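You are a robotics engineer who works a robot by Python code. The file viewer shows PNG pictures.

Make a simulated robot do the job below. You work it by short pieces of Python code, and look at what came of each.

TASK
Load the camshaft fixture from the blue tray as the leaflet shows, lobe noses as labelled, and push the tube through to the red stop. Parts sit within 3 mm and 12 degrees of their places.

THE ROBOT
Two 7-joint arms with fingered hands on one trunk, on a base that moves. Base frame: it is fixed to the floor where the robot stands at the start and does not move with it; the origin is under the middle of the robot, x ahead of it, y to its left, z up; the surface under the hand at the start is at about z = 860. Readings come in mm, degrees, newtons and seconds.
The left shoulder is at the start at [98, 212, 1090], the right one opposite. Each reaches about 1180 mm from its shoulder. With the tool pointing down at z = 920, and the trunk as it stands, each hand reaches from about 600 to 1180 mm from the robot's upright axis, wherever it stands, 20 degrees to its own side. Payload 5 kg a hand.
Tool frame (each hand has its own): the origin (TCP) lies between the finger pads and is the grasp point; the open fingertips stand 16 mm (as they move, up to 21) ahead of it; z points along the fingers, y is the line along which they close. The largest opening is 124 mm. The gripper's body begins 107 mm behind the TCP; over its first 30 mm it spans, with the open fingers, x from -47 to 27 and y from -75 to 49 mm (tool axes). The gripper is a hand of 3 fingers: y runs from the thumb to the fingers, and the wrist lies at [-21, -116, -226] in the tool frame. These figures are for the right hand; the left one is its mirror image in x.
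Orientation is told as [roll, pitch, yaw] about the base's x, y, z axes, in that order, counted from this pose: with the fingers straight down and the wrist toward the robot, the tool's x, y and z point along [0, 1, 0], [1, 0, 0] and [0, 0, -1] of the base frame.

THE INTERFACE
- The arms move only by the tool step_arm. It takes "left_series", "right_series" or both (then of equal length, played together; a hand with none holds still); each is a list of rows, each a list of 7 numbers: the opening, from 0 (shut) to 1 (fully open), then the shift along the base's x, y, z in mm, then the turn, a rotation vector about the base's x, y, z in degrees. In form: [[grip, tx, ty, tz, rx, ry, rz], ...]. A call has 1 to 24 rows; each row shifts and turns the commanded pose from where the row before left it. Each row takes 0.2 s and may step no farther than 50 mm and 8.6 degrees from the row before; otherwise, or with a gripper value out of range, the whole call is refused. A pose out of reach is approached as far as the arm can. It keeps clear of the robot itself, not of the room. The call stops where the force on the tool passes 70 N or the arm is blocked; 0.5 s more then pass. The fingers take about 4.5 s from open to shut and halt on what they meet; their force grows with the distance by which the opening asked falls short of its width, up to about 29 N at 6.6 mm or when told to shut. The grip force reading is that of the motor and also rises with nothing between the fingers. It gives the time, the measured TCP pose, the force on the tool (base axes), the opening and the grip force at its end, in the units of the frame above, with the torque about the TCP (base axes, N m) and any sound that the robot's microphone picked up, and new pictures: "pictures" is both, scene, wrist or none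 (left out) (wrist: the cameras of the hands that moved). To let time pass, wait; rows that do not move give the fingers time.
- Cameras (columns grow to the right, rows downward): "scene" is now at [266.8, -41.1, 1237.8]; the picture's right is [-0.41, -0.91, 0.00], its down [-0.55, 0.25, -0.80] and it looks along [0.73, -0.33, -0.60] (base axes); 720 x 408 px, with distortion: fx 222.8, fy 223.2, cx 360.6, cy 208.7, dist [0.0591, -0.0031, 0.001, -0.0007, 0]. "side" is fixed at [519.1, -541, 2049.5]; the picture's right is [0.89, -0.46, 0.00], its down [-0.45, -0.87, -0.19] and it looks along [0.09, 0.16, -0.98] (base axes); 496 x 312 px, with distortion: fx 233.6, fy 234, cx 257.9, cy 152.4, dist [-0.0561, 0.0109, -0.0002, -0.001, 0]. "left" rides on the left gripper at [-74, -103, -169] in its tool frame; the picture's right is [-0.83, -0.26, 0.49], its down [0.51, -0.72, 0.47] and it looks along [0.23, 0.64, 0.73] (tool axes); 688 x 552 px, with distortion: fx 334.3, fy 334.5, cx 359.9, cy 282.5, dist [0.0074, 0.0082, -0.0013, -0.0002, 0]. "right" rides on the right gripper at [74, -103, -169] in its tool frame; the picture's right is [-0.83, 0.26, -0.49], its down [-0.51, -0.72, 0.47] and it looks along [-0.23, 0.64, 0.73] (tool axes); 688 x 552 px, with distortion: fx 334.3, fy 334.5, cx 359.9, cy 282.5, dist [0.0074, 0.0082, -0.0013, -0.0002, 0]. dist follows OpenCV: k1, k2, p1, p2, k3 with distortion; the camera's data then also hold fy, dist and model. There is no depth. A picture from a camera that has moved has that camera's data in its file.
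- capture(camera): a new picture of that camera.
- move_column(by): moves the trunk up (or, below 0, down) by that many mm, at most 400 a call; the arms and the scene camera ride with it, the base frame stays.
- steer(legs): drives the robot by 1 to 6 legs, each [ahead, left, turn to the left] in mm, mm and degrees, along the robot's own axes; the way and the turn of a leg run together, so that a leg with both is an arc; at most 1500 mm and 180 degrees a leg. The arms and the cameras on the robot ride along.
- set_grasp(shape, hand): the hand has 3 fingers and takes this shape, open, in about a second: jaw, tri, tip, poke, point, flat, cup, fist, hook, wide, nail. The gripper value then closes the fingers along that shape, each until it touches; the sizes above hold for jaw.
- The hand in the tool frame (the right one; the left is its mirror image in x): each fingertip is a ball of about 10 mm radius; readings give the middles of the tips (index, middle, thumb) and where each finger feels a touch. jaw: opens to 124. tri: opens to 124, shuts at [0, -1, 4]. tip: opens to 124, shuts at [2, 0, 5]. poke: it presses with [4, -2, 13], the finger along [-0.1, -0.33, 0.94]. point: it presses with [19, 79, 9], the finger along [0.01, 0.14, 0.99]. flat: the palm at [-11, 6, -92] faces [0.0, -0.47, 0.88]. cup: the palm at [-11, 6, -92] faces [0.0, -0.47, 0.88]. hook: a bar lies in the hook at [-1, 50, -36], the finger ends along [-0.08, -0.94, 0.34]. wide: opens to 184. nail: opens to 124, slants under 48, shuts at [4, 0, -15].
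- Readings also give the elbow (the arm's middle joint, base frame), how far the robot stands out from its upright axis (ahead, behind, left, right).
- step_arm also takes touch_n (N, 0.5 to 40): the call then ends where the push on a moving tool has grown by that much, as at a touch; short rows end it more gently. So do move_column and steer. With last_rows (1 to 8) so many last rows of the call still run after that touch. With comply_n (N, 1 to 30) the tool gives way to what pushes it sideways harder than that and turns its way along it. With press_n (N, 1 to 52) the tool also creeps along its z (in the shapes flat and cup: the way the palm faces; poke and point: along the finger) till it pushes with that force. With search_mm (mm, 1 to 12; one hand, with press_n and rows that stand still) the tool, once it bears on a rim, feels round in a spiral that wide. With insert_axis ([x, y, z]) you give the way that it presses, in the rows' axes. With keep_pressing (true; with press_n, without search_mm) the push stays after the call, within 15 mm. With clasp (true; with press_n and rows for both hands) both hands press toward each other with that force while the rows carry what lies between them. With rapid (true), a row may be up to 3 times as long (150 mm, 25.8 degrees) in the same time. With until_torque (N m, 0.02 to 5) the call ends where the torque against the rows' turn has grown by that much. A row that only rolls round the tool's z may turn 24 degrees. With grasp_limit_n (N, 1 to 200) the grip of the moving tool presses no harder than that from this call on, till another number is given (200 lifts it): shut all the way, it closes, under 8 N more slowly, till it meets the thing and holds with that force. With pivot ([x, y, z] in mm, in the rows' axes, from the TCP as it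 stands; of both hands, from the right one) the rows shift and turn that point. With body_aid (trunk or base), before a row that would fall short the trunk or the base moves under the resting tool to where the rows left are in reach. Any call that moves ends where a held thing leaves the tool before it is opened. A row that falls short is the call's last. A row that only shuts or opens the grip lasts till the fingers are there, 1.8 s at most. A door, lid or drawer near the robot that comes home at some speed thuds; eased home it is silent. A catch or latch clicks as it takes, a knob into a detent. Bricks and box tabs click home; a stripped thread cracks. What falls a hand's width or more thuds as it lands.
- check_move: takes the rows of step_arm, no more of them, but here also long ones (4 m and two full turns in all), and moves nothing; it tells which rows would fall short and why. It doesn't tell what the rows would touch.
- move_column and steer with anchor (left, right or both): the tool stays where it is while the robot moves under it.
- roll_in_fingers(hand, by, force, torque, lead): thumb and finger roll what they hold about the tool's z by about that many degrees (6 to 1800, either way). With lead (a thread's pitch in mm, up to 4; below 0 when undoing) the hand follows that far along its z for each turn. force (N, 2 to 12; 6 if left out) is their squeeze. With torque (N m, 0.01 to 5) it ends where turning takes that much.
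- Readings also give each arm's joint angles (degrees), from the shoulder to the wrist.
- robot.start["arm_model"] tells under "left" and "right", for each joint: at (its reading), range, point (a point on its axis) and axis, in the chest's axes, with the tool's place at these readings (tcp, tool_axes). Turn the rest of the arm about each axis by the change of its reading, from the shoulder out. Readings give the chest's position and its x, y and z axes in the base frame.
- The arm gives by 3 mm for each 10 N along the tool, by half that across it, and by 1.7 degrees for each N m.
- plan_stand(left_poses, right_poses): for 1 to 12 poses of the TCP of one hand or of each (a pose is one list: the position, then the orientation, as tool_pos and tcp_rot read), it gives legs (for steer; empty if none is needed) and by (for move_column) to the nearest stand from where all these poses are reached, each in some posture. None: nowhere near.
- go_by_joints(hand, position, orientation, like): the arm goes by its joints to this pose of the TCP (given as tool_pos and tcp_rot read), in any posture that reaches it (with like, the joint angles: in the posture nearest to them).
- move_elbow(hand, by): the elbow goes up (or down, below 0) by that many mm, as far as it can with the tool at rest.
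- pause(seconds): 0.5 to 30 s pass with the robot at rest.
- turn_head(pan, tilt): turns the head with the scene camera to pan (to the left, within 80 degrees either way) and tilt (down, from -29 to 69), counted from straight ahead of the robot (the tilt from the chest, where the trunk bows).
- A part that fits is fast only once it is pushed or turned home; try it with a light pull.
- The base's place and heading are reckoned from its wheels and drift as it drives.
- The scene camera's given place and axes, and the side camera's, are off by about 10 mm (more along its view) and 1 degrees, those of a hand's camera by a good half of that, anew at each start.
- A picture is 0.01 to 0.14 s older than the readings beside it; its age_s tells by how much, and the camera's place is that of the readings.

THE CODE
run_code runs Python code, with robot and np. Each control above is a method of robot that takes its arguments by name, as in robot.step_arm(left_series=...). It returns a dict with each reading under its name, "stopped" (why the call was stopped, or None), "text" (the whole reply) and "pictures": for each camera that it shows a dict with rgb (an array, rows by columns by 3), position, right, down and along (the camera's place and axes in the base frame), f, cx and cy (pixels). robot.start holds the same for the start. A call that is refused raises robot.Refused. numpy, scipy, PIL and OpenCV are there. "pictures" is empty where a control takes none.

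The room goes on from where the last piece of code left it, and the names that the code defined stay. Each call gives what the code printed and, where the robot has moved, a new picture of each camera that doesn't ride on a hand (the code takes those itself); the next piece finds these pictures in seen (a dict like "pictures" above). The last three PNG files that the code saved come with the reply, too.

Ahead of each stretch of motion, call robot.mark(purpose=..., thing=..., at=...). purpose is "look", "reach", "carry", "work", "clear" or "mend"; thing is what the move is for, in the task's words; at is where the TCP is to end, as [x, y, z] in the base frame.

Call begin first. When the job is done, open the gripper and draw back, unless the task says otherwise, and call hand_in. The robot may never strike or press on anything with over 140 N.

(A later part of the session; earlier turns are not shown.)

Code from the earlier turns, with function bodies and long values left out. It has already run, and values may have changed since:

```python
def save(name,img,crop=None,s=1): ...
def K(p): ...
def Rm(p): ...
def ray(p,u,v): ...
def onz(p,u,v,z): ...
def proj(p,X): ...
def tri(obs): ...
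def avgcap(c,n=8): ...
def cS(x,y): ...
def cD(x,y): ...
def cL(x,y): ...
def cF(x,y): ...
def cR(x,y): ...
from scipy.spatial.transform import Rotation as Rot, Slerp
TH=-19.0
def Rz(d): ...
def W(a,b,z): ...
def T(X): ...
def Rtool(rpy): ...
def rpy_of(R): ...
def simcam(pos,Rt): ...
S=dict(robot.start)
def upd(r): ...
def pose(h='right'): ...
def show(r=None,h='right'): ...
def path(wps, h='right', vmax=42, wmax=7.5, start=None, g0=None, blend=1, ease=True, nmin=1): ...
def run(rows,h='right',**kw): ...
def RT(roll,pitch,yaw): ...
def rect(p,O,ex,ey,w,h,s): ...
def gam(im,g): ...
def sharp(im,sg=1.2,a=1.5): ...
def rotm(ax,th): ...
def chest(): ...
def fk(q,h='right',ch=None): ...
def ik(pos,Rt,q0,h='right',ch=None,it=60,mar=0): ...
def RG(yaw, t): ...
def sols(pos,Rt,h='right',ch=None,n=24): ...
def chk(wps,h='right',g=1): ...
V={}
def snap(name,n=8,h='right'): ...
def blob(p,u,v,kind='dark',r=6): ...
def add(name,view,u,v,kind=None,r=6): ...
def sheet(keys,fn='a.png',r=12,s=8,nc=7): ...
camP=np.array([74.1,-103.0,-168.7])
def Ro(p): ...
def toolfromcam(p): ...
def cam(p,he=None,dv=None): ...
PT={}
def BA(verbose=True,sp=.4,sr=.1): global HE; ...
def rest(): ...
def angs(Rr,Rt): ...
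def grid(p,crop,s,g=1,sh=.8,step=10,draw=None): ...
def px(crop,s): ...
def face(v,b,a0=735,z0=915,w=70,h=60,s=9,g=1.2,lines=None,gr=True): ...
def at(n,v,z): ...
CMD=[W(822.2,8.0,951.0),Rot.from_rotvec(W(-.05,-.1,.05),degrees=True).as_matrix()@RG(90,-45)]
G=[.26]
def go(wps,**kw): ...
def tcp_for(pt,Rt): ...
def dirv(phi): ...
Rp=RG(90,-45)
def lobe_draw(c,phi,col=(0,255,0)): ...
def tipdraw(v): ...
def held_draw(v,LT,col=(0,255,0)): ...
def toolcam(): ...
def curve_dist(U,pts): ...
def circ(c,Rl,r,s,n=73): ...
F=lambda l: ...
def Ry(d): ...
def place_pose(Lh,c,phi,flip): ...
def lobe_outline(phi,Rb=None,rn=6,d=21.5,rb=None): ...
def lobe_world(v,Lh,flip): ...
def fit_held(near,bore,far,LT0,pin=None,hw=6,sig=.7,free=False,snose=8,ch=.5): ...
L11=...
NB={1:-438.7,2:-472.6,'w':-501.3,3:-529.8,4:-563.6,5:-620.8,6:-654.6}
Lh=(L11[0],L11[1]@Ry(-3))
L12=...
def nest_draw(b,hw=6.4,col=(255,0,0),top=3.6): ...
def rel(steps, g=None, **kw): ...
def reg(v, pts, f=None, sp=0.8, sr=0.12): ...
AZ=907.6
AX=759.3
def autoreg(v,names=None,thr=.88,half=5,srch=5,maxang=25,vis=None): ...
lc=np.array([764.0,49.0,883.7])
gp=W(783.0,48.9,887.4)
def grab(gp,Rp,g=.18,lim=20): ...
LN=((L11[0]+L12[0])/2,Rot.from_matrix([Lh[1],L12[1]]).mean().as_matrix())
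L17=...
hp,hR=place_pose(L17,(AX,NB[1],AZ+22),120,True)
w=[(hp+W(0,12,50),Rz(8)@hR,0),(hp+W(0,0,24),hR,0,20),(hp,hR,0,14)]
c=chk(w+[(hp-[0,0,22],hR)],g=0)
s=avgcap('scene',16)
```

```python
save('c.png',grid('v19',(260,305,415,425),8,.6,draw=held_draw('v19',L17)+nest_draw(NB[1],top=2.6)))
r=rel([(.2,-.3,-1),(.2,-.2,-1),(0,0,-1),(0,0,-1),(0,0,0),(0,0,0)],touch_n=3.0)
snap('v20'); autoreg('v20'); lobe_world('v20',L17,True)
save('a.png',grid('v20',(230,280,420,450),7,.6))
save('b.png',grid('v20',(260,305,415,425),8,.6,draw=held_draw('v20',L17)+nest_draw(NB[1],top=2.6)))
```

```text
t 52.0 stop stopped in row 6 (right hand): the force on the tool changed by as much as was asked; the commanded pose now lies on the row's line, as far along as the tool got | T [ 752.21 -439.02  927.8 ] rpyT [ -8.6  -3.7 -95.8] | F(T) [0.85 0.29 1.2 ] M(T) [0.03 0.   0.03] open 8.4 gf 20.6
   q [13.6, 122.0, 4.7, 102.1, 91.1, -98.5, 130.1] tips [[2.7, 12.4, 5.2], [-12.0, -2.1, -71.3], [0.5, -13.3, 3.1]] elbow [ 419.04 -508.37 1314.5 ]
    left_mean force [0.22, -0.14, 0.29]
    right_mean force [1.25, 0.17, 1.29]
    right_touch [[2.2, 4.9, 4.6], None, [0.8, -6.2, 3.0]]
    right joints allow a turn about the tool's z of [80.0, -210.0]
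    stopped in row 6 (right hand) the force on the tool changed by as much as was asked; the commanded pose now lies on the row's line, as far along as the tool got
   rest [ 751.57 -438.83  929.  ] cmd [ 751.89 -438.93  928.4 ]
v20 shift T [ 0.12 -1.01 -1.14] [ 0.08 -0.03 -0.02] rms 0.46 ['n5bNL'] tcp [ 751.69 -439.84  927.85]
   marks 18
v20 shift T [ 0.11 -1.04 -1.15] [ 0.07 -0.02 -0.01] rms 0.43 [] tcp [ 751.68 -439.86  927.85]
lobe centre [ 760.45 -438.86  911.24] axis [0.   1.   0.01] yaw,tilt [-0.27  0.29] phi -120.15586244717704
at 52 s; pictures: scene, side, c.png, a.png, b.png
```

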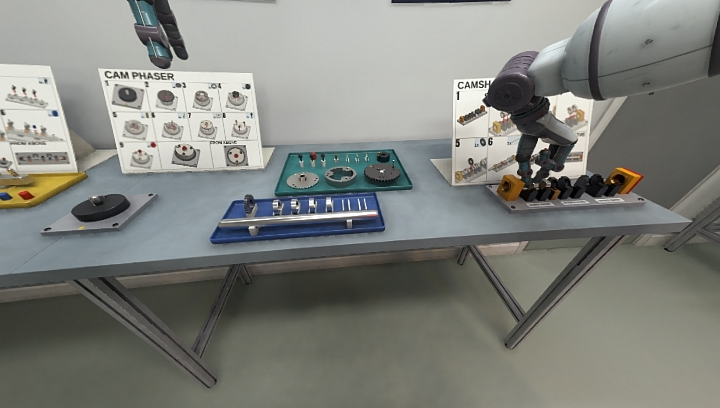

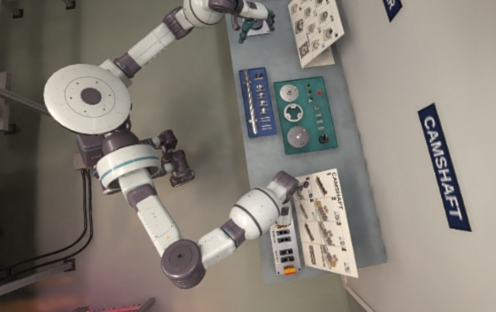

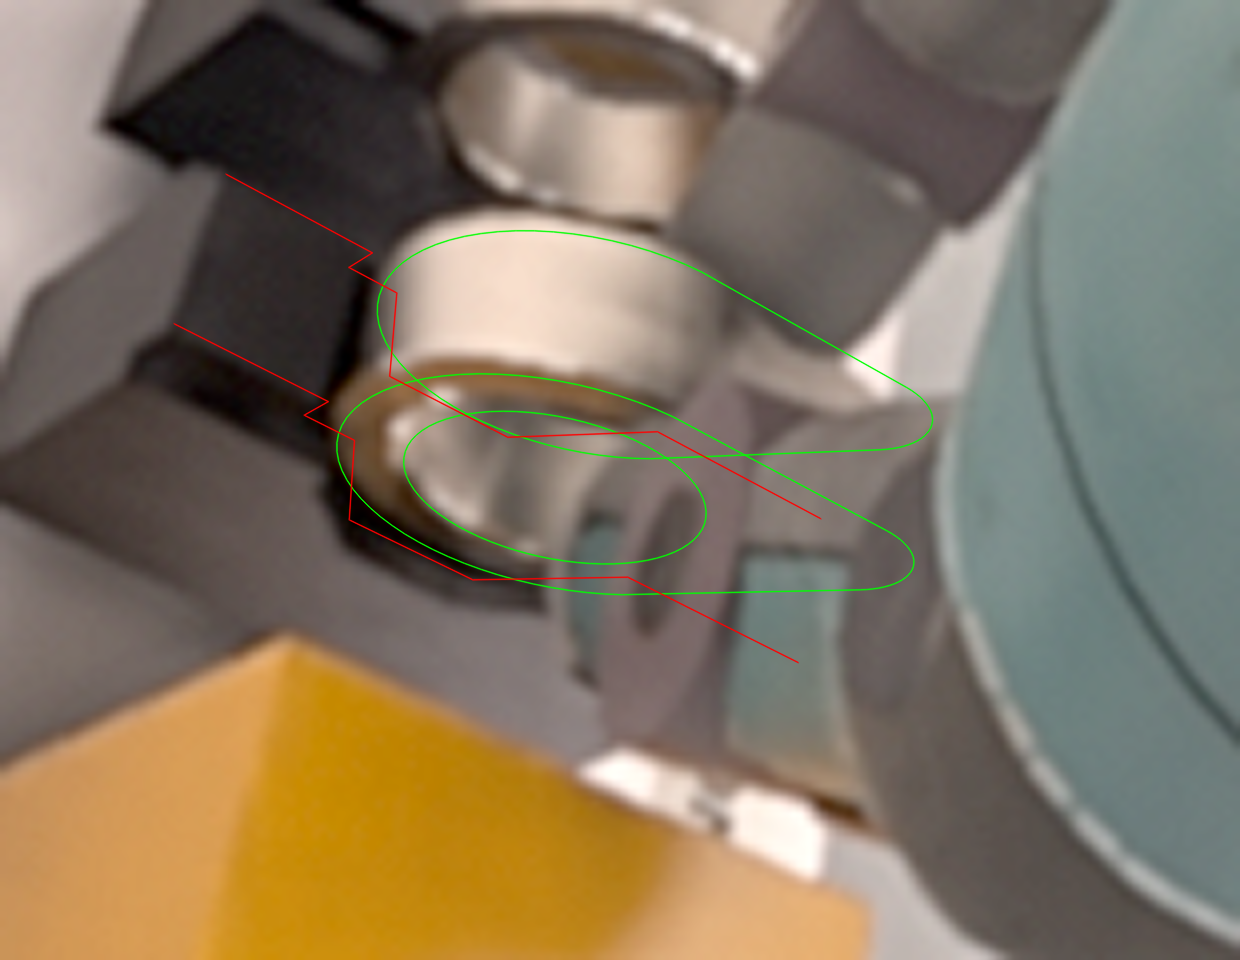

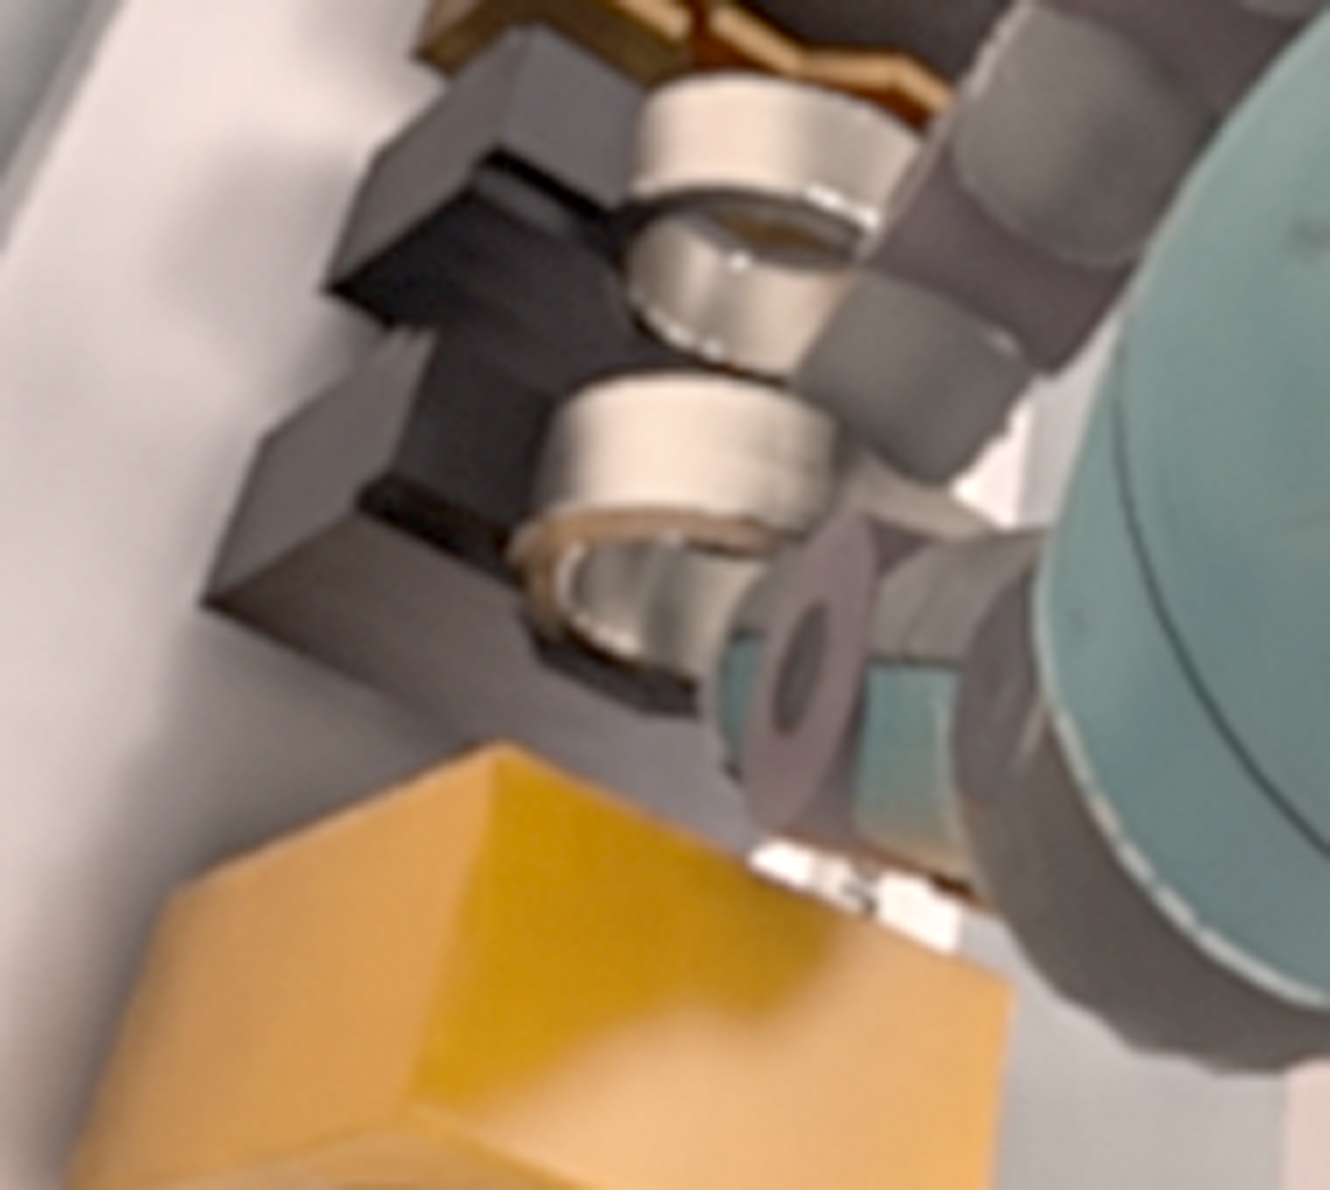

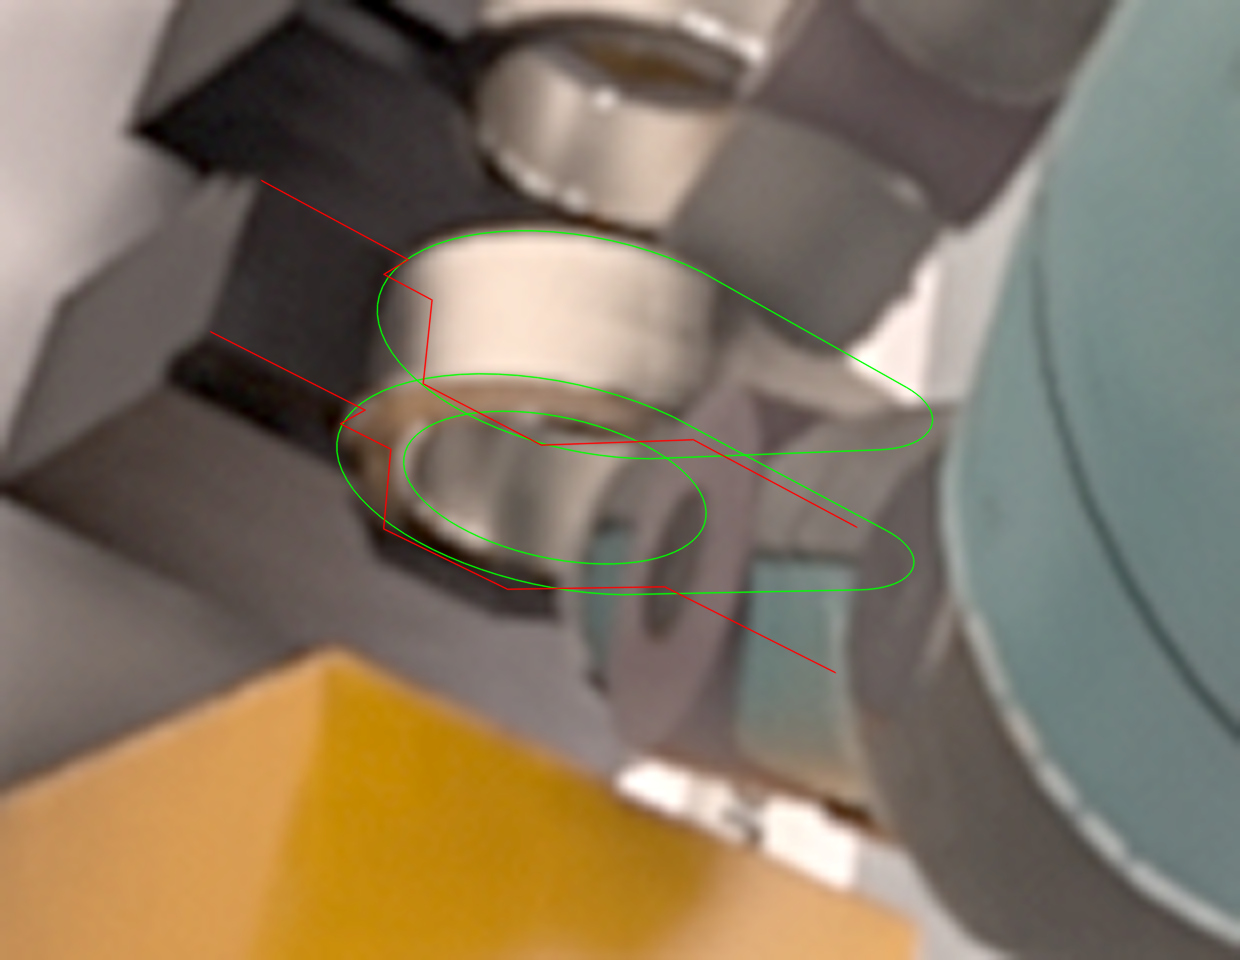

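```python
robot.mark(purpose='clear',thing='second cam lobe, now in its nest',at=(CMD[0]+W(0,0,42)).tolist())
r=rel([(0,0,0,.105),(0,0,0,.105),(0,0,5,.105),(0,0,15,.105),(0,0,22,.17)])
snap('v21'); autoreg('v21')
save('a.png',grid('v21',(180,300,380,480),7,.6))
s=avgcap('scene',16); save('b.png',sharp(gam(s['rgb'],.7),1,.5),(490,150,590,215),12)
ls=[(x+[AX,0,AZ])[:,[0,2]] for x in lobe_outline(-120)]
save('c.png',np.hstack([face('v21',NB[i]+6,722,935,70,55,10,.6,lines=ls) for i in(1,2)]))
```

```text
t 53.7 stop None | T [ 752.31 -439.31  970.2 ] rpyT [ -8.5  -3.7 -95.8] | F(T) [-0.45  0.38  0.3 ] M(T) [-0.03  0.01 -0.03] open 22.3 gf 0.1
   q [17.2, 124.7, 3.3, 101.0, 93.7, -99.6, 127.2] tips [[1.8, 20.3, 5.1], [-12.6, -4.8, -63.8], [0.4, -20.6, 3.0]] elbow [ 405.6  -499.14 1336.3 ]
    right joints allow a turn about the tool's z of [80.0, -200.0]
   rest [ 752.83 -440.28  971.67] cmd [ 751.89 -438.93  970.4 ]
v21 shift T [-0.74  0.1  -0.18] [ 0.12  0.   -0.03] rms 0.44 ['n1tFR', 'n1bFL'] tcp [ 752.1  -440.18  971.5 ]
   marks 20
v21 shift T [-0.8   0.17 -0.25] [ 0.1   0.02 -0.01] rms 0.3 [] tcp [ 752.03 -440.1   971.43]
at 54 s; pictures: scene, side, a.png, b.png, c.png
```

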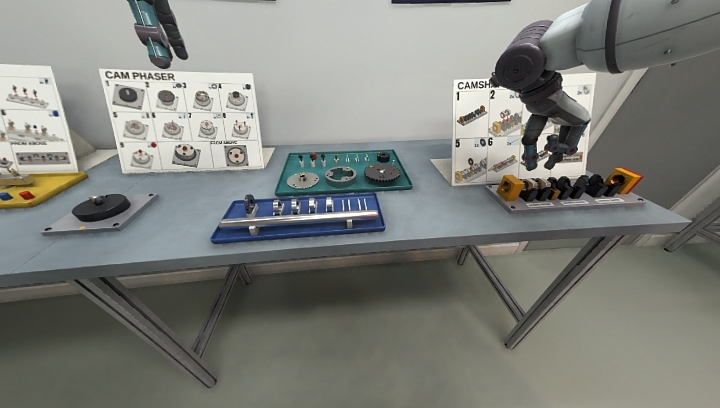

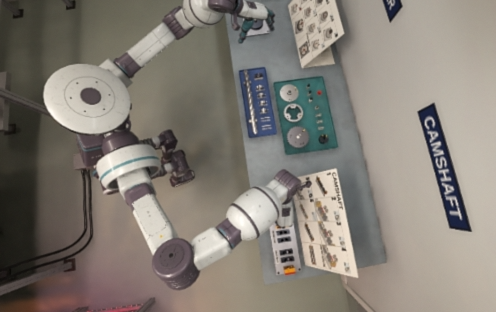

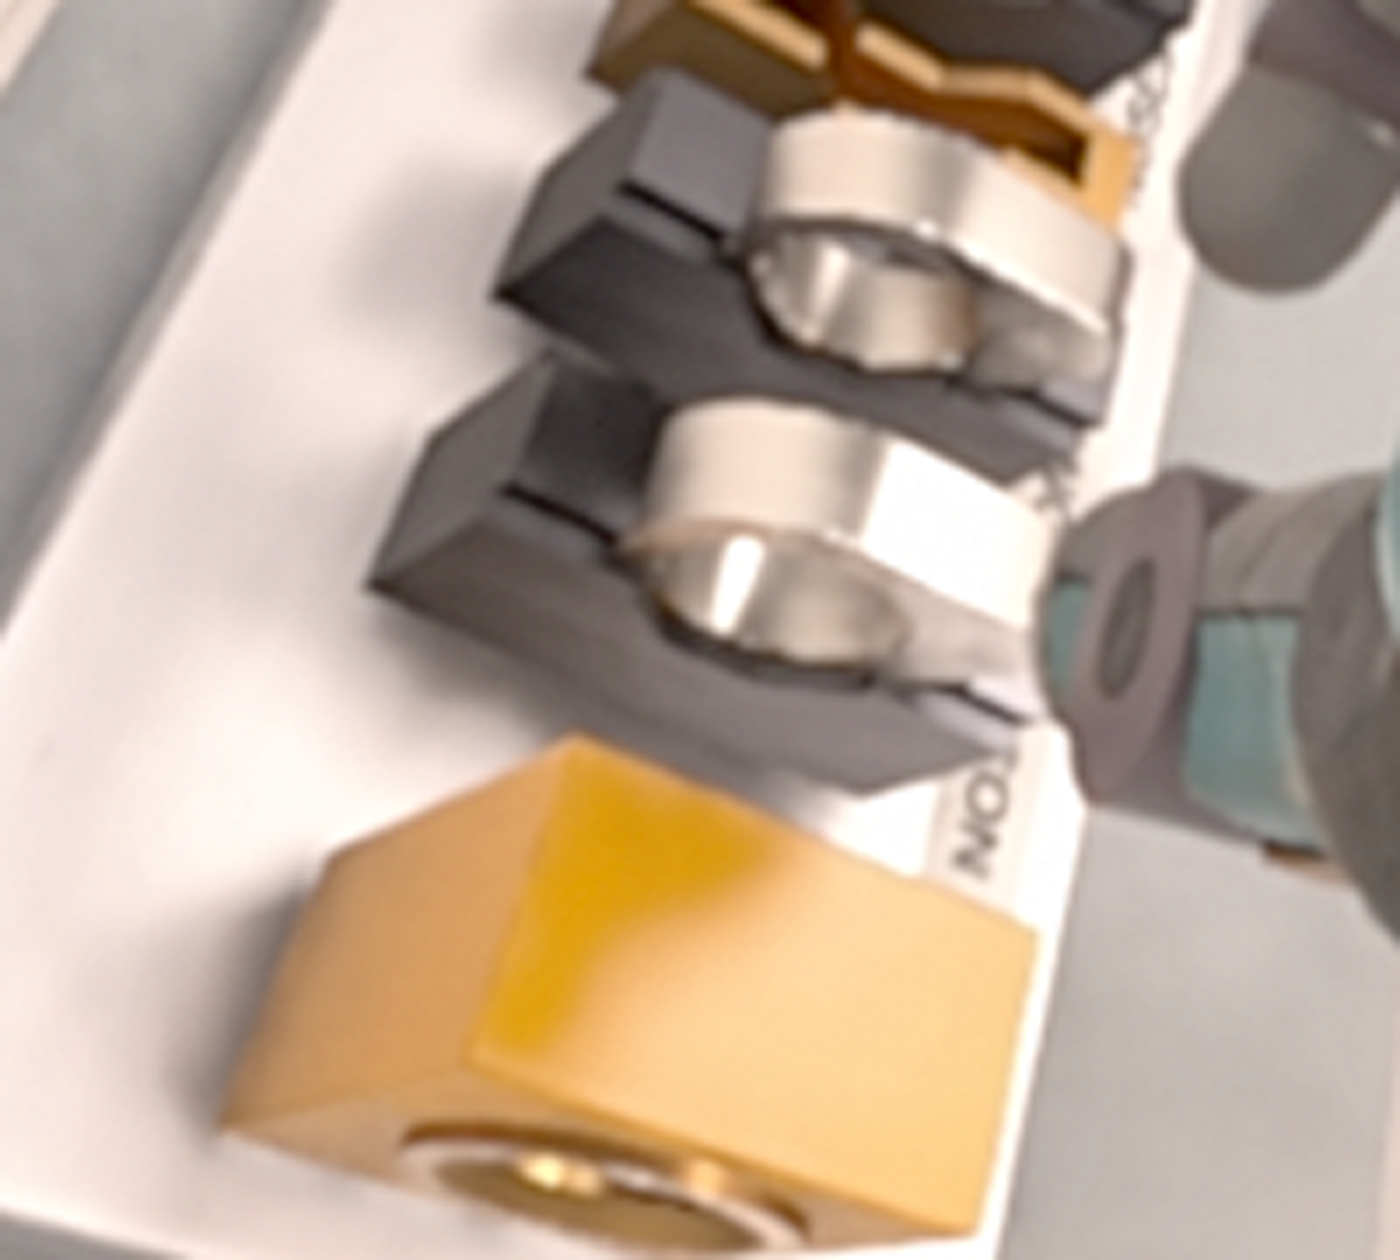

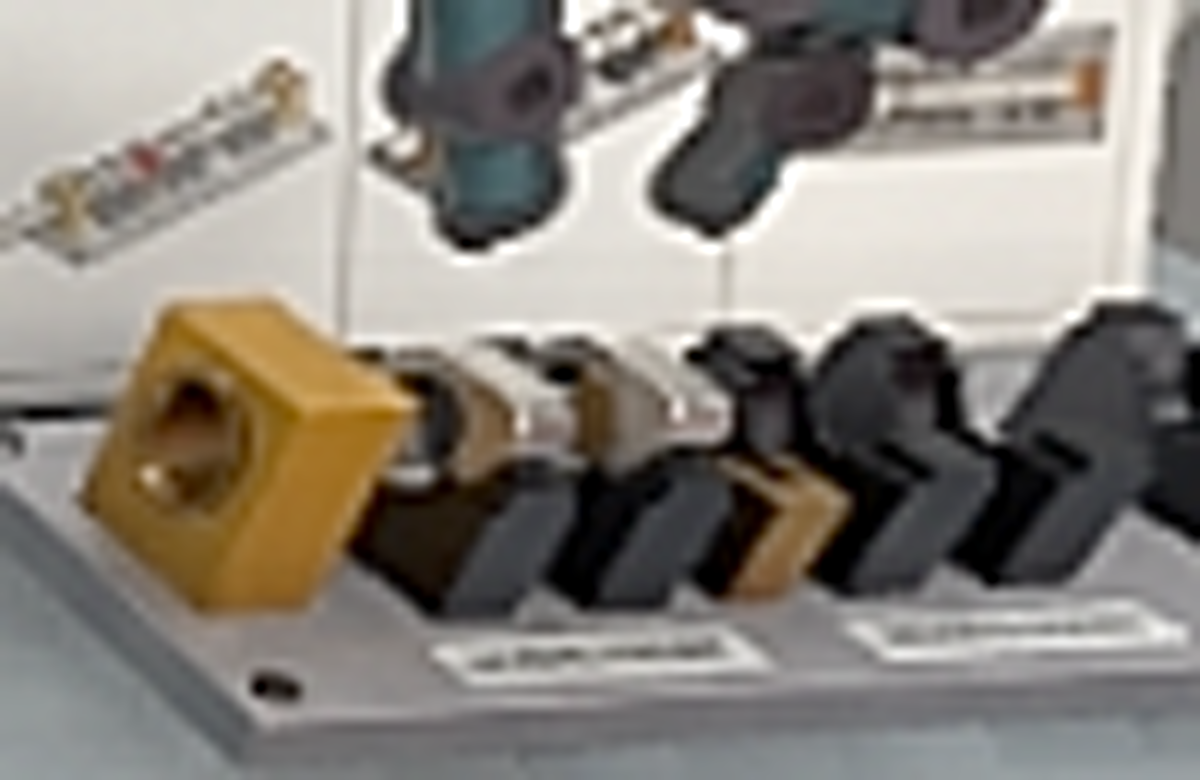

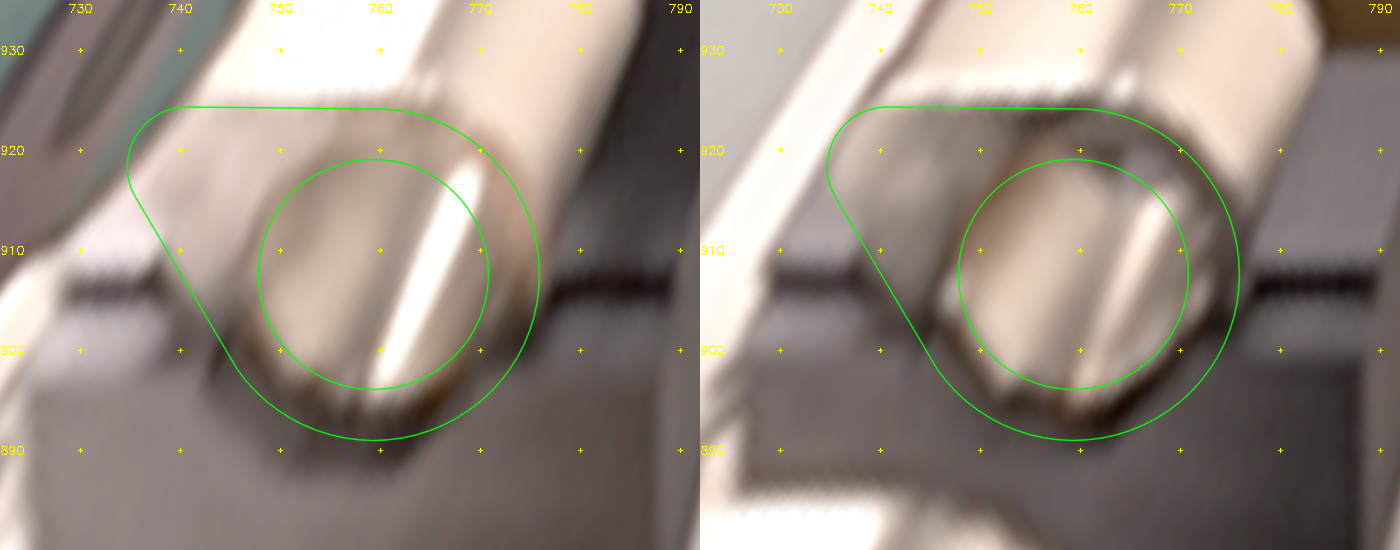

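```python
PIN=np.array([1.7,0,4.1]); RB=16.8
Rp=RG(90,42); lc=np.array([763.7,93.1,883.7]); gp=tcp_for(W(*(lc+14.6*dirv(238))),Rp); print(T(gp))
c=cam('v21'); CMD[0],CMD[1]=c['tp'],c['tR']
w=[(W(748,-400,1000),RG(-80,-8),.18),(W(735,-190,1010),RG(-5,15),.18),(W(728,60,975),RG(76,38),.18),(gp+W(-16,0,52),Rp,.18),(gp+W(-10,0,26),Rp,.18,18)]
c=chk(w+[(gp,Rp),(gp+[0,0,60],Rp),(W(750,-400,1000),RG(90,-10)),(W(760,NB[3],990),RG(90,-19)),(W(760,NB[3],925),RG(90,-19)),(W(760,NB[4],925),RG(90,-19))]); print(c['text'],len(path(w,start=CMD,wmax=8.5)))
robot.mark(purpose='reach',thing='third cam lobe on the blue tray',at=gp.tolist())
if 'every row is in reach' in c['text']:
    r=go(w,wmax=8.5,hold=1); snap('v22')
    save('a.png',V['v22']['rgb'],None,2)
    save('b.png',grid('v22',(250,240,430,440),6,1.2,draw=lobe_draw(lc,61)+lobe_draw(lc+[0,44.2,0],61)))
```

```text
[749.84  93.1  895.62]
every row is in reach
right fingertips at the last pose, as now bent (base frame): [[538.0, -761.0, 920.0], [563.0, -796.0, 981.0], [527.0, -800.0, 921.0]] 26
t 60.0 stop None | T [738.47  95.1  921.6 ] rpyT [-42.1   0.   90. ] | F(T) [-0.59 -0.73  0.4 ] M(T) [ 0.03 -0.01  0.01] open 22.0 gf 0.1
   q [-4.1, 137.3, 30.7, 128.4, 30.7, -25.6, 40.4] tips [[1.9, 20.8, 4.7], [-13.9, -3.4, -56.4], [-0.7, -21.3, 3.9]] elbow [ 506.9  -377.43 1345.7 ]
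    right joints allow a turn about the tool's z of [110.0, -10.0]
   rest [739.97  94.1  921.43] err [ 0.13  1.   -0.19] [-0.13 -0.12  0.05]
at 60 s; pictures: scene, side, a.png, b.png
```

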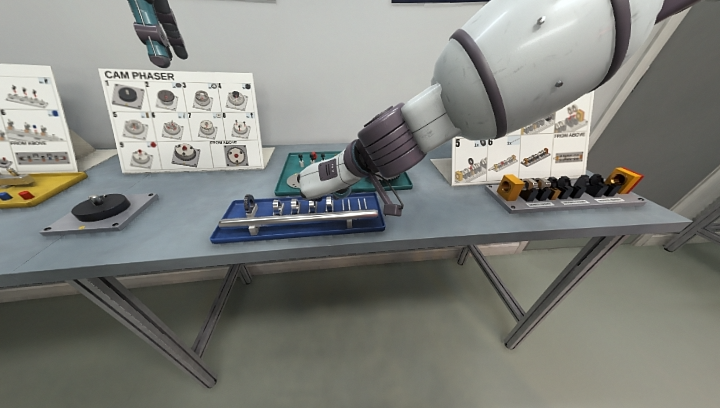

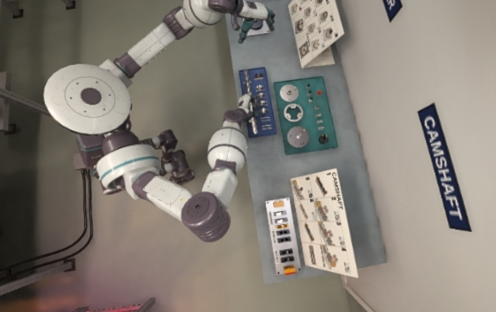

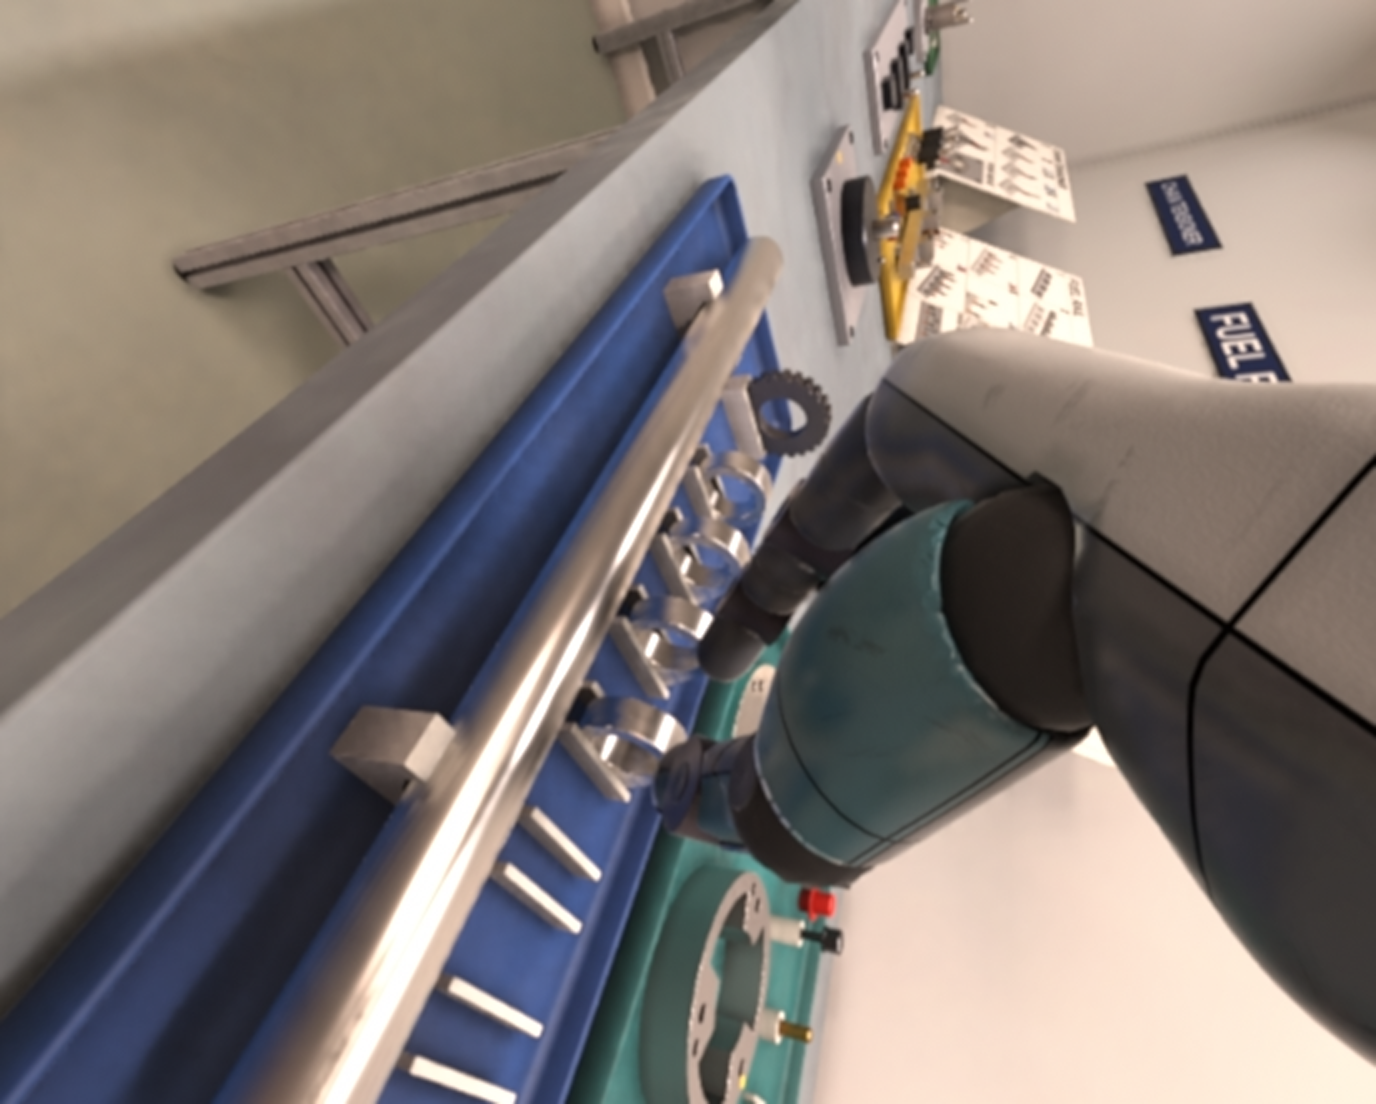

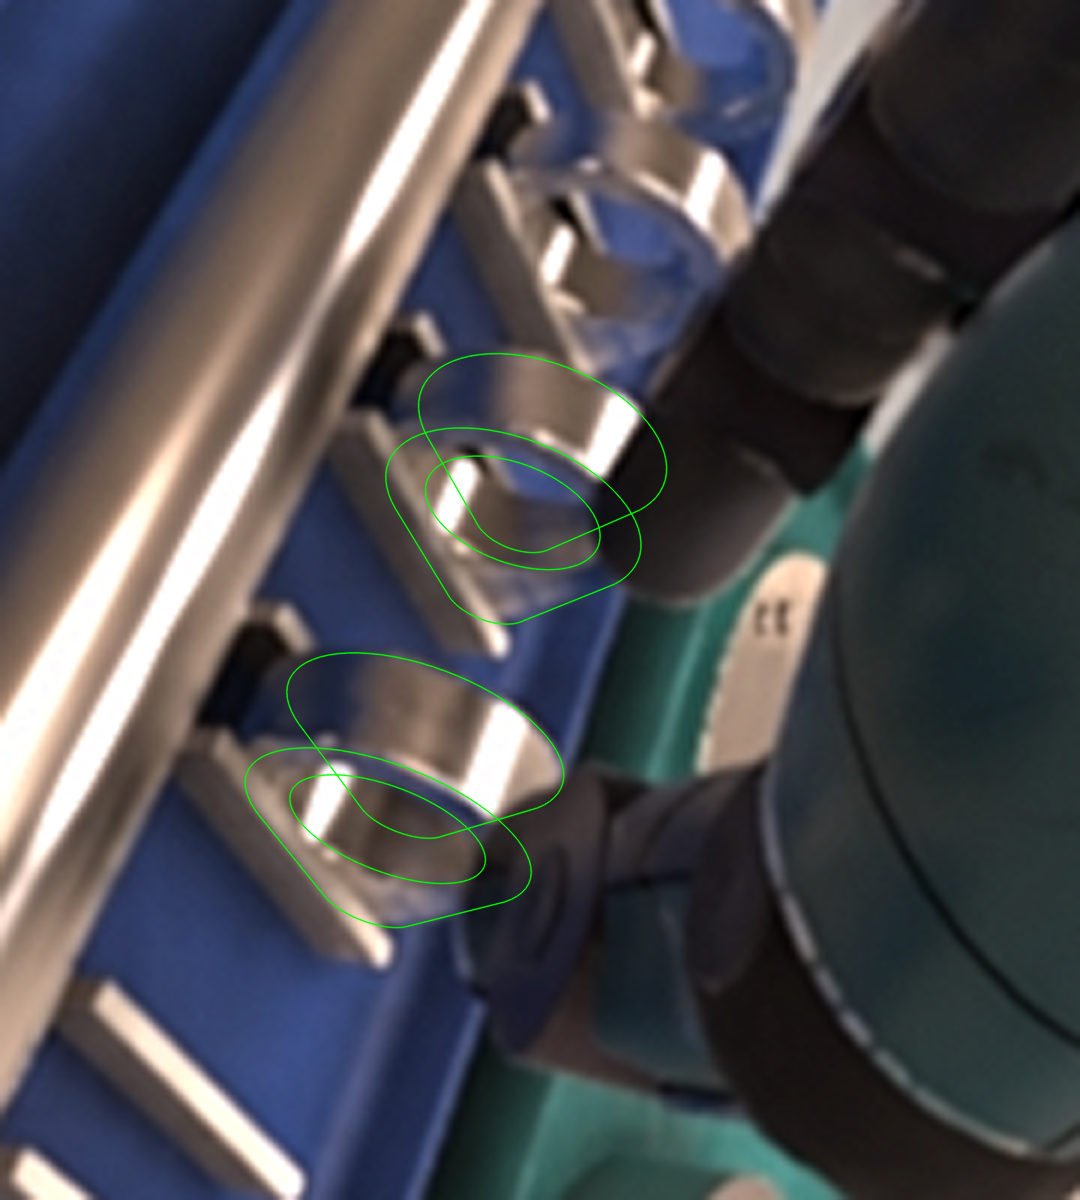

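```python
f=px((250,240),6)
for i in range(1,7):
    b0=4.8+44.15*(6-i)
    for s,db in(('r',-8.45),('l',8.45)):
        for e,a in(('n',745.6),('f',790.3)):
            n='%s%d%s'%(s,i,e)
            if n in PT: print(n,PT[n]-[a,b0+db,874.7],end=' ')
            PT[n]=np.array([a,b0+db,874.7])
print()
reg('v22',dict(l5n=(112,1000),l5f=(290,1183),r4f=(379,951),r4n=(224,742),r3f=(497,643),l4n=(284,617),l3n=(426,326),r3n=(374,423),r5n=(32,1170)),f)
c=cam('v22'); CMD[0],CMD[1]=c['tp'],c['tR']
r=go([(gp,Rp,.18)],vmax=10,hold=1); snap('v23'); autoreg('v23',thr=.8)
save('a.png',grid('v23',(270,280,410,430),7,1.,draw=lobe_draw(lc,61)+tipdraw('v23')))
c=cam('v23'); d=T(c['tp']+c['tR']@PIN)-lc; print(d,np.hypot(d[0],d[2]))
```

```text
r1f [ 0.78  1.16 -0.58] l1f [ 0.64 -0.2  -0.02] r2n [0.39 0.28 0.27] l2f [ 0.54 -1.15  0.33] r3n [ 0.38 -0.3   0.25] r4n [ 0.27 -0.33 -0.32] r4f [-1.17 -4.75  5.  ] l4f [-1.9  -8.25  8.53] r5n [ 0.04 -0.62 -0.11] r5f [ 0.45 -0.09 -0.46] l5n [-0.03 -3.22  2.56] l5f [ 0.42 -0.42 -0.49] r6n [-0.26 -0.19 -0.13] r6f [-0.88 -2.53  4.51] l6n [-0.49 -3.78  5.46] l6f [-2.66 -6.28  9.74] 
v22 shift T [1.49 0.44 1.17] [ 0.01 -0.04  0.01] rms 0.52 ['r4n'] tcp [741.46  94.53 922.6 ]
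t 61.2 stop None | T [747.2   91.55 893.  ] rpyT [-42.1  -0.1  90. ] | F(T) [-0.48  0.47 -0.8 ] M(T) [-0.03  0.01  0.01] open 22.0 gf 0.1
   q [-8.5, 135.8, 32.0, 127.4, 27.1, -26.6, 40.7] tips [[1.9, 20.8, 4.7], [-13.9, -3.4, -56.4], [-0.7, -21.3, 3.9]] elbow [ 522.54 -382.94 1321.8 ]
    right joints allow a turn about the tool's z of [110.0, -10.0]
   rest [749.16  91.02 894.25] err [-0.68 -2.08 -1.37] [-0.13 -0.05  0.1 ]
few marks {'l5f': (np.float64(331.84749584023416), np.float64(433.72358940795897)), 'r4n': (np.float64(328.2035139767455), np.float64(357.59322172192736))}
[-13.06  -2.09   6.36] 14.526800707063444
at 61 s; pictures: scene, side, a.png
```

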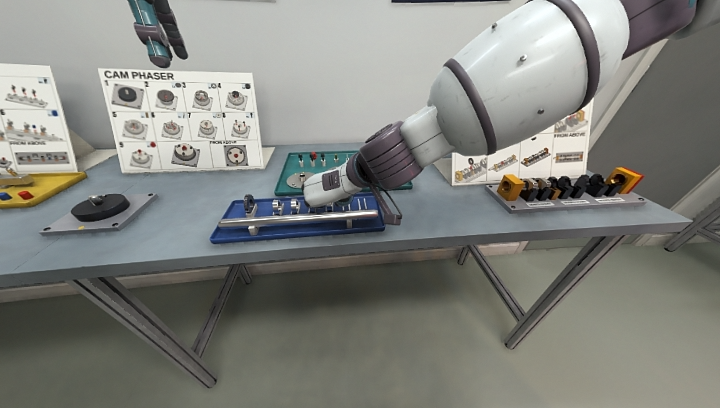

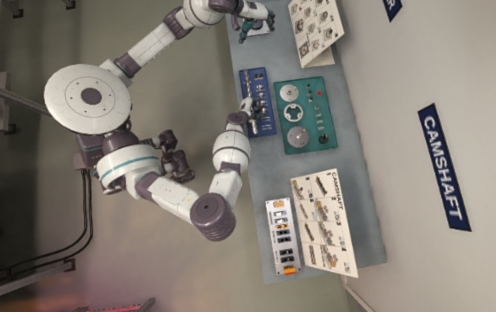

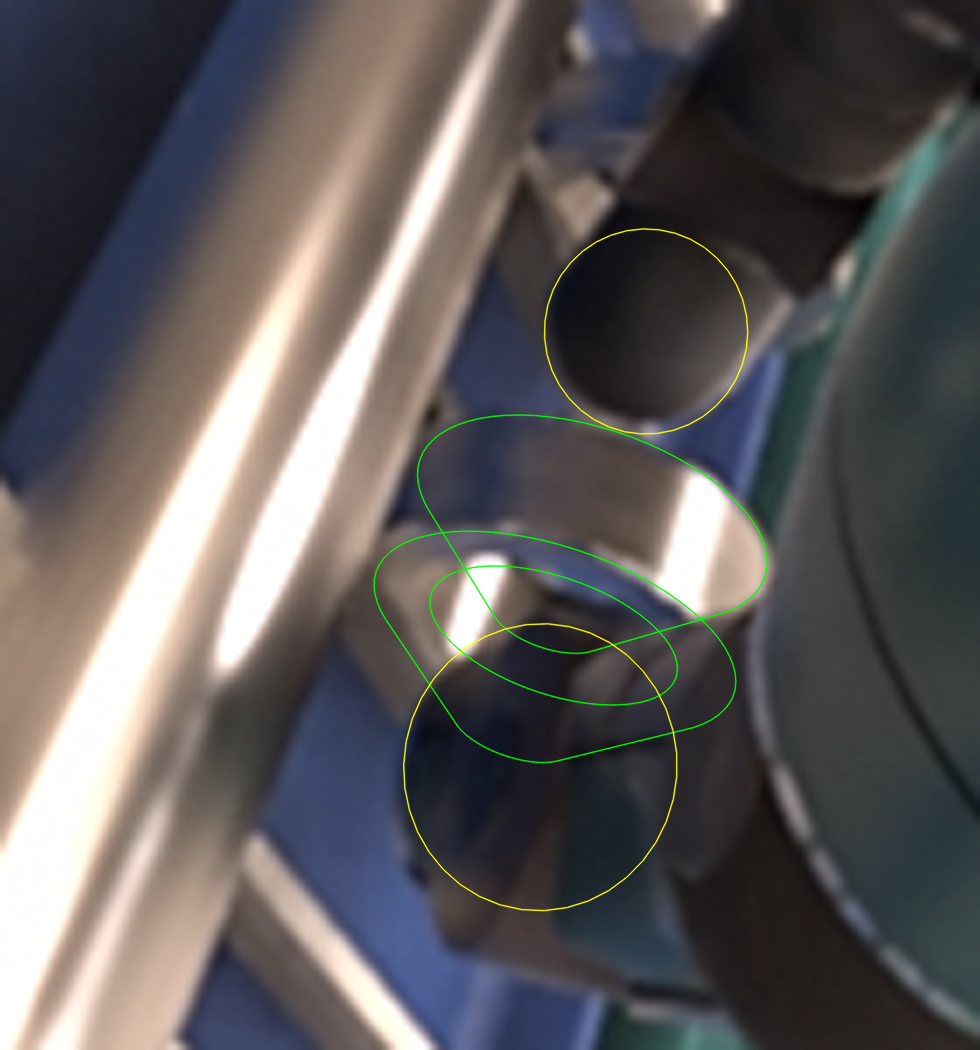

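```python
r=rel([(.2,1.5,.3,.15),(0,0,0,0),(0,0,0,0),(0,0,0,0)],grasp_limit_n=17); snap('v24')
save('a.png',grid('v24',(270,280,410,430),6,.8,draw=lobe_draw(lc,61)))
c=cam('v24'); LT=(c['tR'].T@(W(*lc)-c['tp']), c['tR'].T@Rz(TH)@Ry(-61)); print(LT[0])
CMD[0]=(c['tp']+pose()[0])/2; g0=CMD[0].copy()
if 6<S['right_opening']<12:
    robot.mark(purpose='carry',thing='third cam lobe to a NOSES DOWN nest',at=W(AX,NB[3],AZ+20).tolist())
    r=go([(g0+W(0,0,12),Rp,0,8),(g0+W(0,0,45),Rp,0,22),(W(750,40,985),RG(90,28),0),(W(752,-200,1000),RG(90,0),0)],wmax=8); snap('v25')
    save('b.png',grid('v25',(285,305,415,415),9,1.0))
    save('c.png',grid('v25',(285,305,415,415),6,1.0,draw=held_draw('v25',LT)))
```

```text
t 63.1 stop None | T [748.74  92.3  894.  ] rpyT [-42.1  -0.1  90. ] | F(T) [-0.12 -0.25  0.5 ] M(T) [ 0.02 -0.03 -0.02] open 13.2 gf 16.8
   q [-8.6, 135.9, 32.2, 127.3, 27.1, -26.7, 40.8] tips [[3.2, 13.9, 4.3], [-12.5, -4.3, -68.0], [0.6, -12.2, 3.7]] elbow [ 523.38 -381.07 1321.5 ]
    left_mean force [-0.14, 0.02, 0.23]
    right_mean force [0.27, 0.39, 0.02]
    right_touch [[2.7, 7.3, 3.7], None, [1.4, -4.5, 3.6]]
    right joints allow a turn about the tool's z of [110.0, -10.0]
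   rest [749.2   92.77 894.21] cmd [750.04  94.6  895.92]
[-3.73  0.3  17.52]
at 63 s; pictures: scene, side, a.png
```

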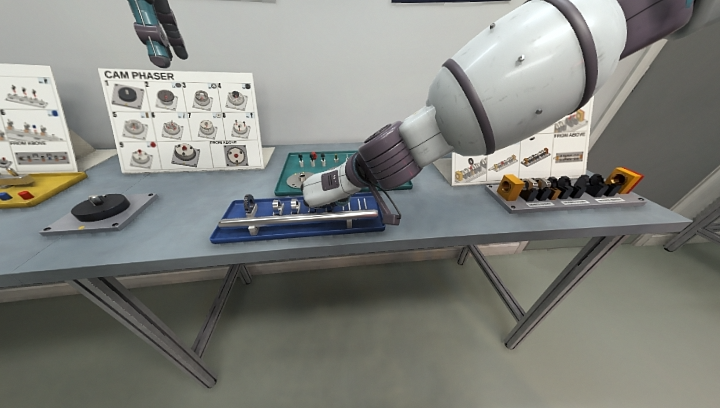

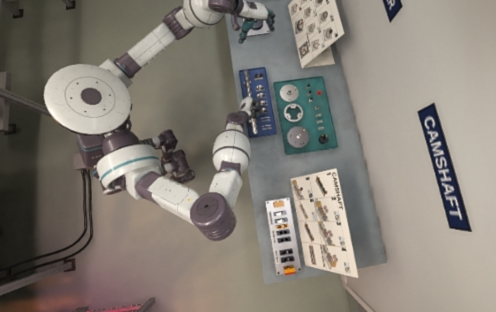

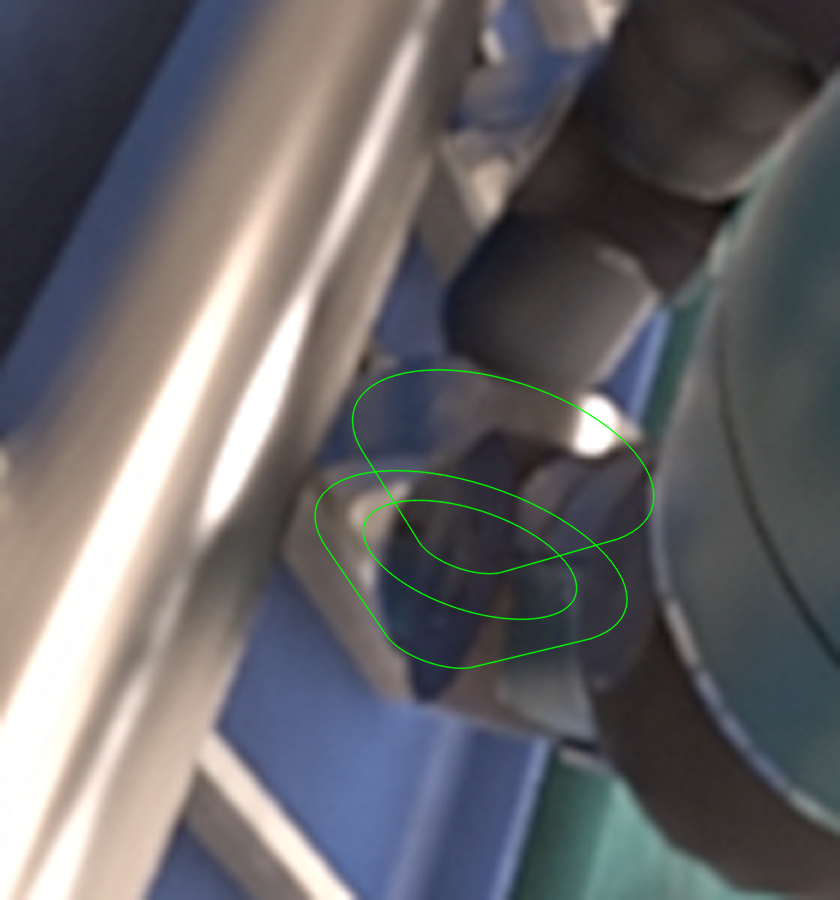

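```python
robot.mark(purpose='carry',thing='third cam lobe to a NOSES DOWN nest',at=W(AX,NB[3],AZ+20).tolist())
r=go([(g0+W(0,0,12),Rp,0,8),(g0+W(0,0,45),Rp,0,22),(W(750,40,980),RG(90,28),0),(W(752,-200,1000),RG(90,-2),0)],wmax=8); snap('v25')
save('a.png',grid('v25',(285,305,415,415),9,1.0))
save('b.png',grid('v25',(285,305,415,415),6,1.0,draw=held_draw('v25',LT)))
s=avgcap('scene',16); u,v=proj(s,rest()[0])[0].astype(int); save('c.png',sharp(s['rgb'],1,.5),(u-25,v-15,u+25,v+30),20)
```

```text
t 67.2 stop None | T [ 750.93 -199.7   999.4 ] rpyT [ 2.2 -0.3 90. ] | F(T) [-0.19 -0.07  0.  ] M(T) [ 0.   -0.04 -0.02] open 14.2 gf 17.0
   q [-4.5, 104.3, 47.7, 99.3, 132.6, -73.0, -54.1] tips [[3.2, 13.9, 4.3], [-13.0, -2.5, -70.4], [1.9, -12.7, 2.6]] elbow [ 413.95 -563.   1181.6 ]
    right_touch [[2.8, 7.5, 4.2], None, [2.4, -5.1, 2.6]]
    right joints allow a turn about the tool's z of [220.0, -130.0]
   rest [ 751.28 -199.64 1000.84] err [-0.72  0.36  0.84] [0.16 0.22 0.05]
at 67 s; pictures: scene, side, a.png, b.png, c.png
```

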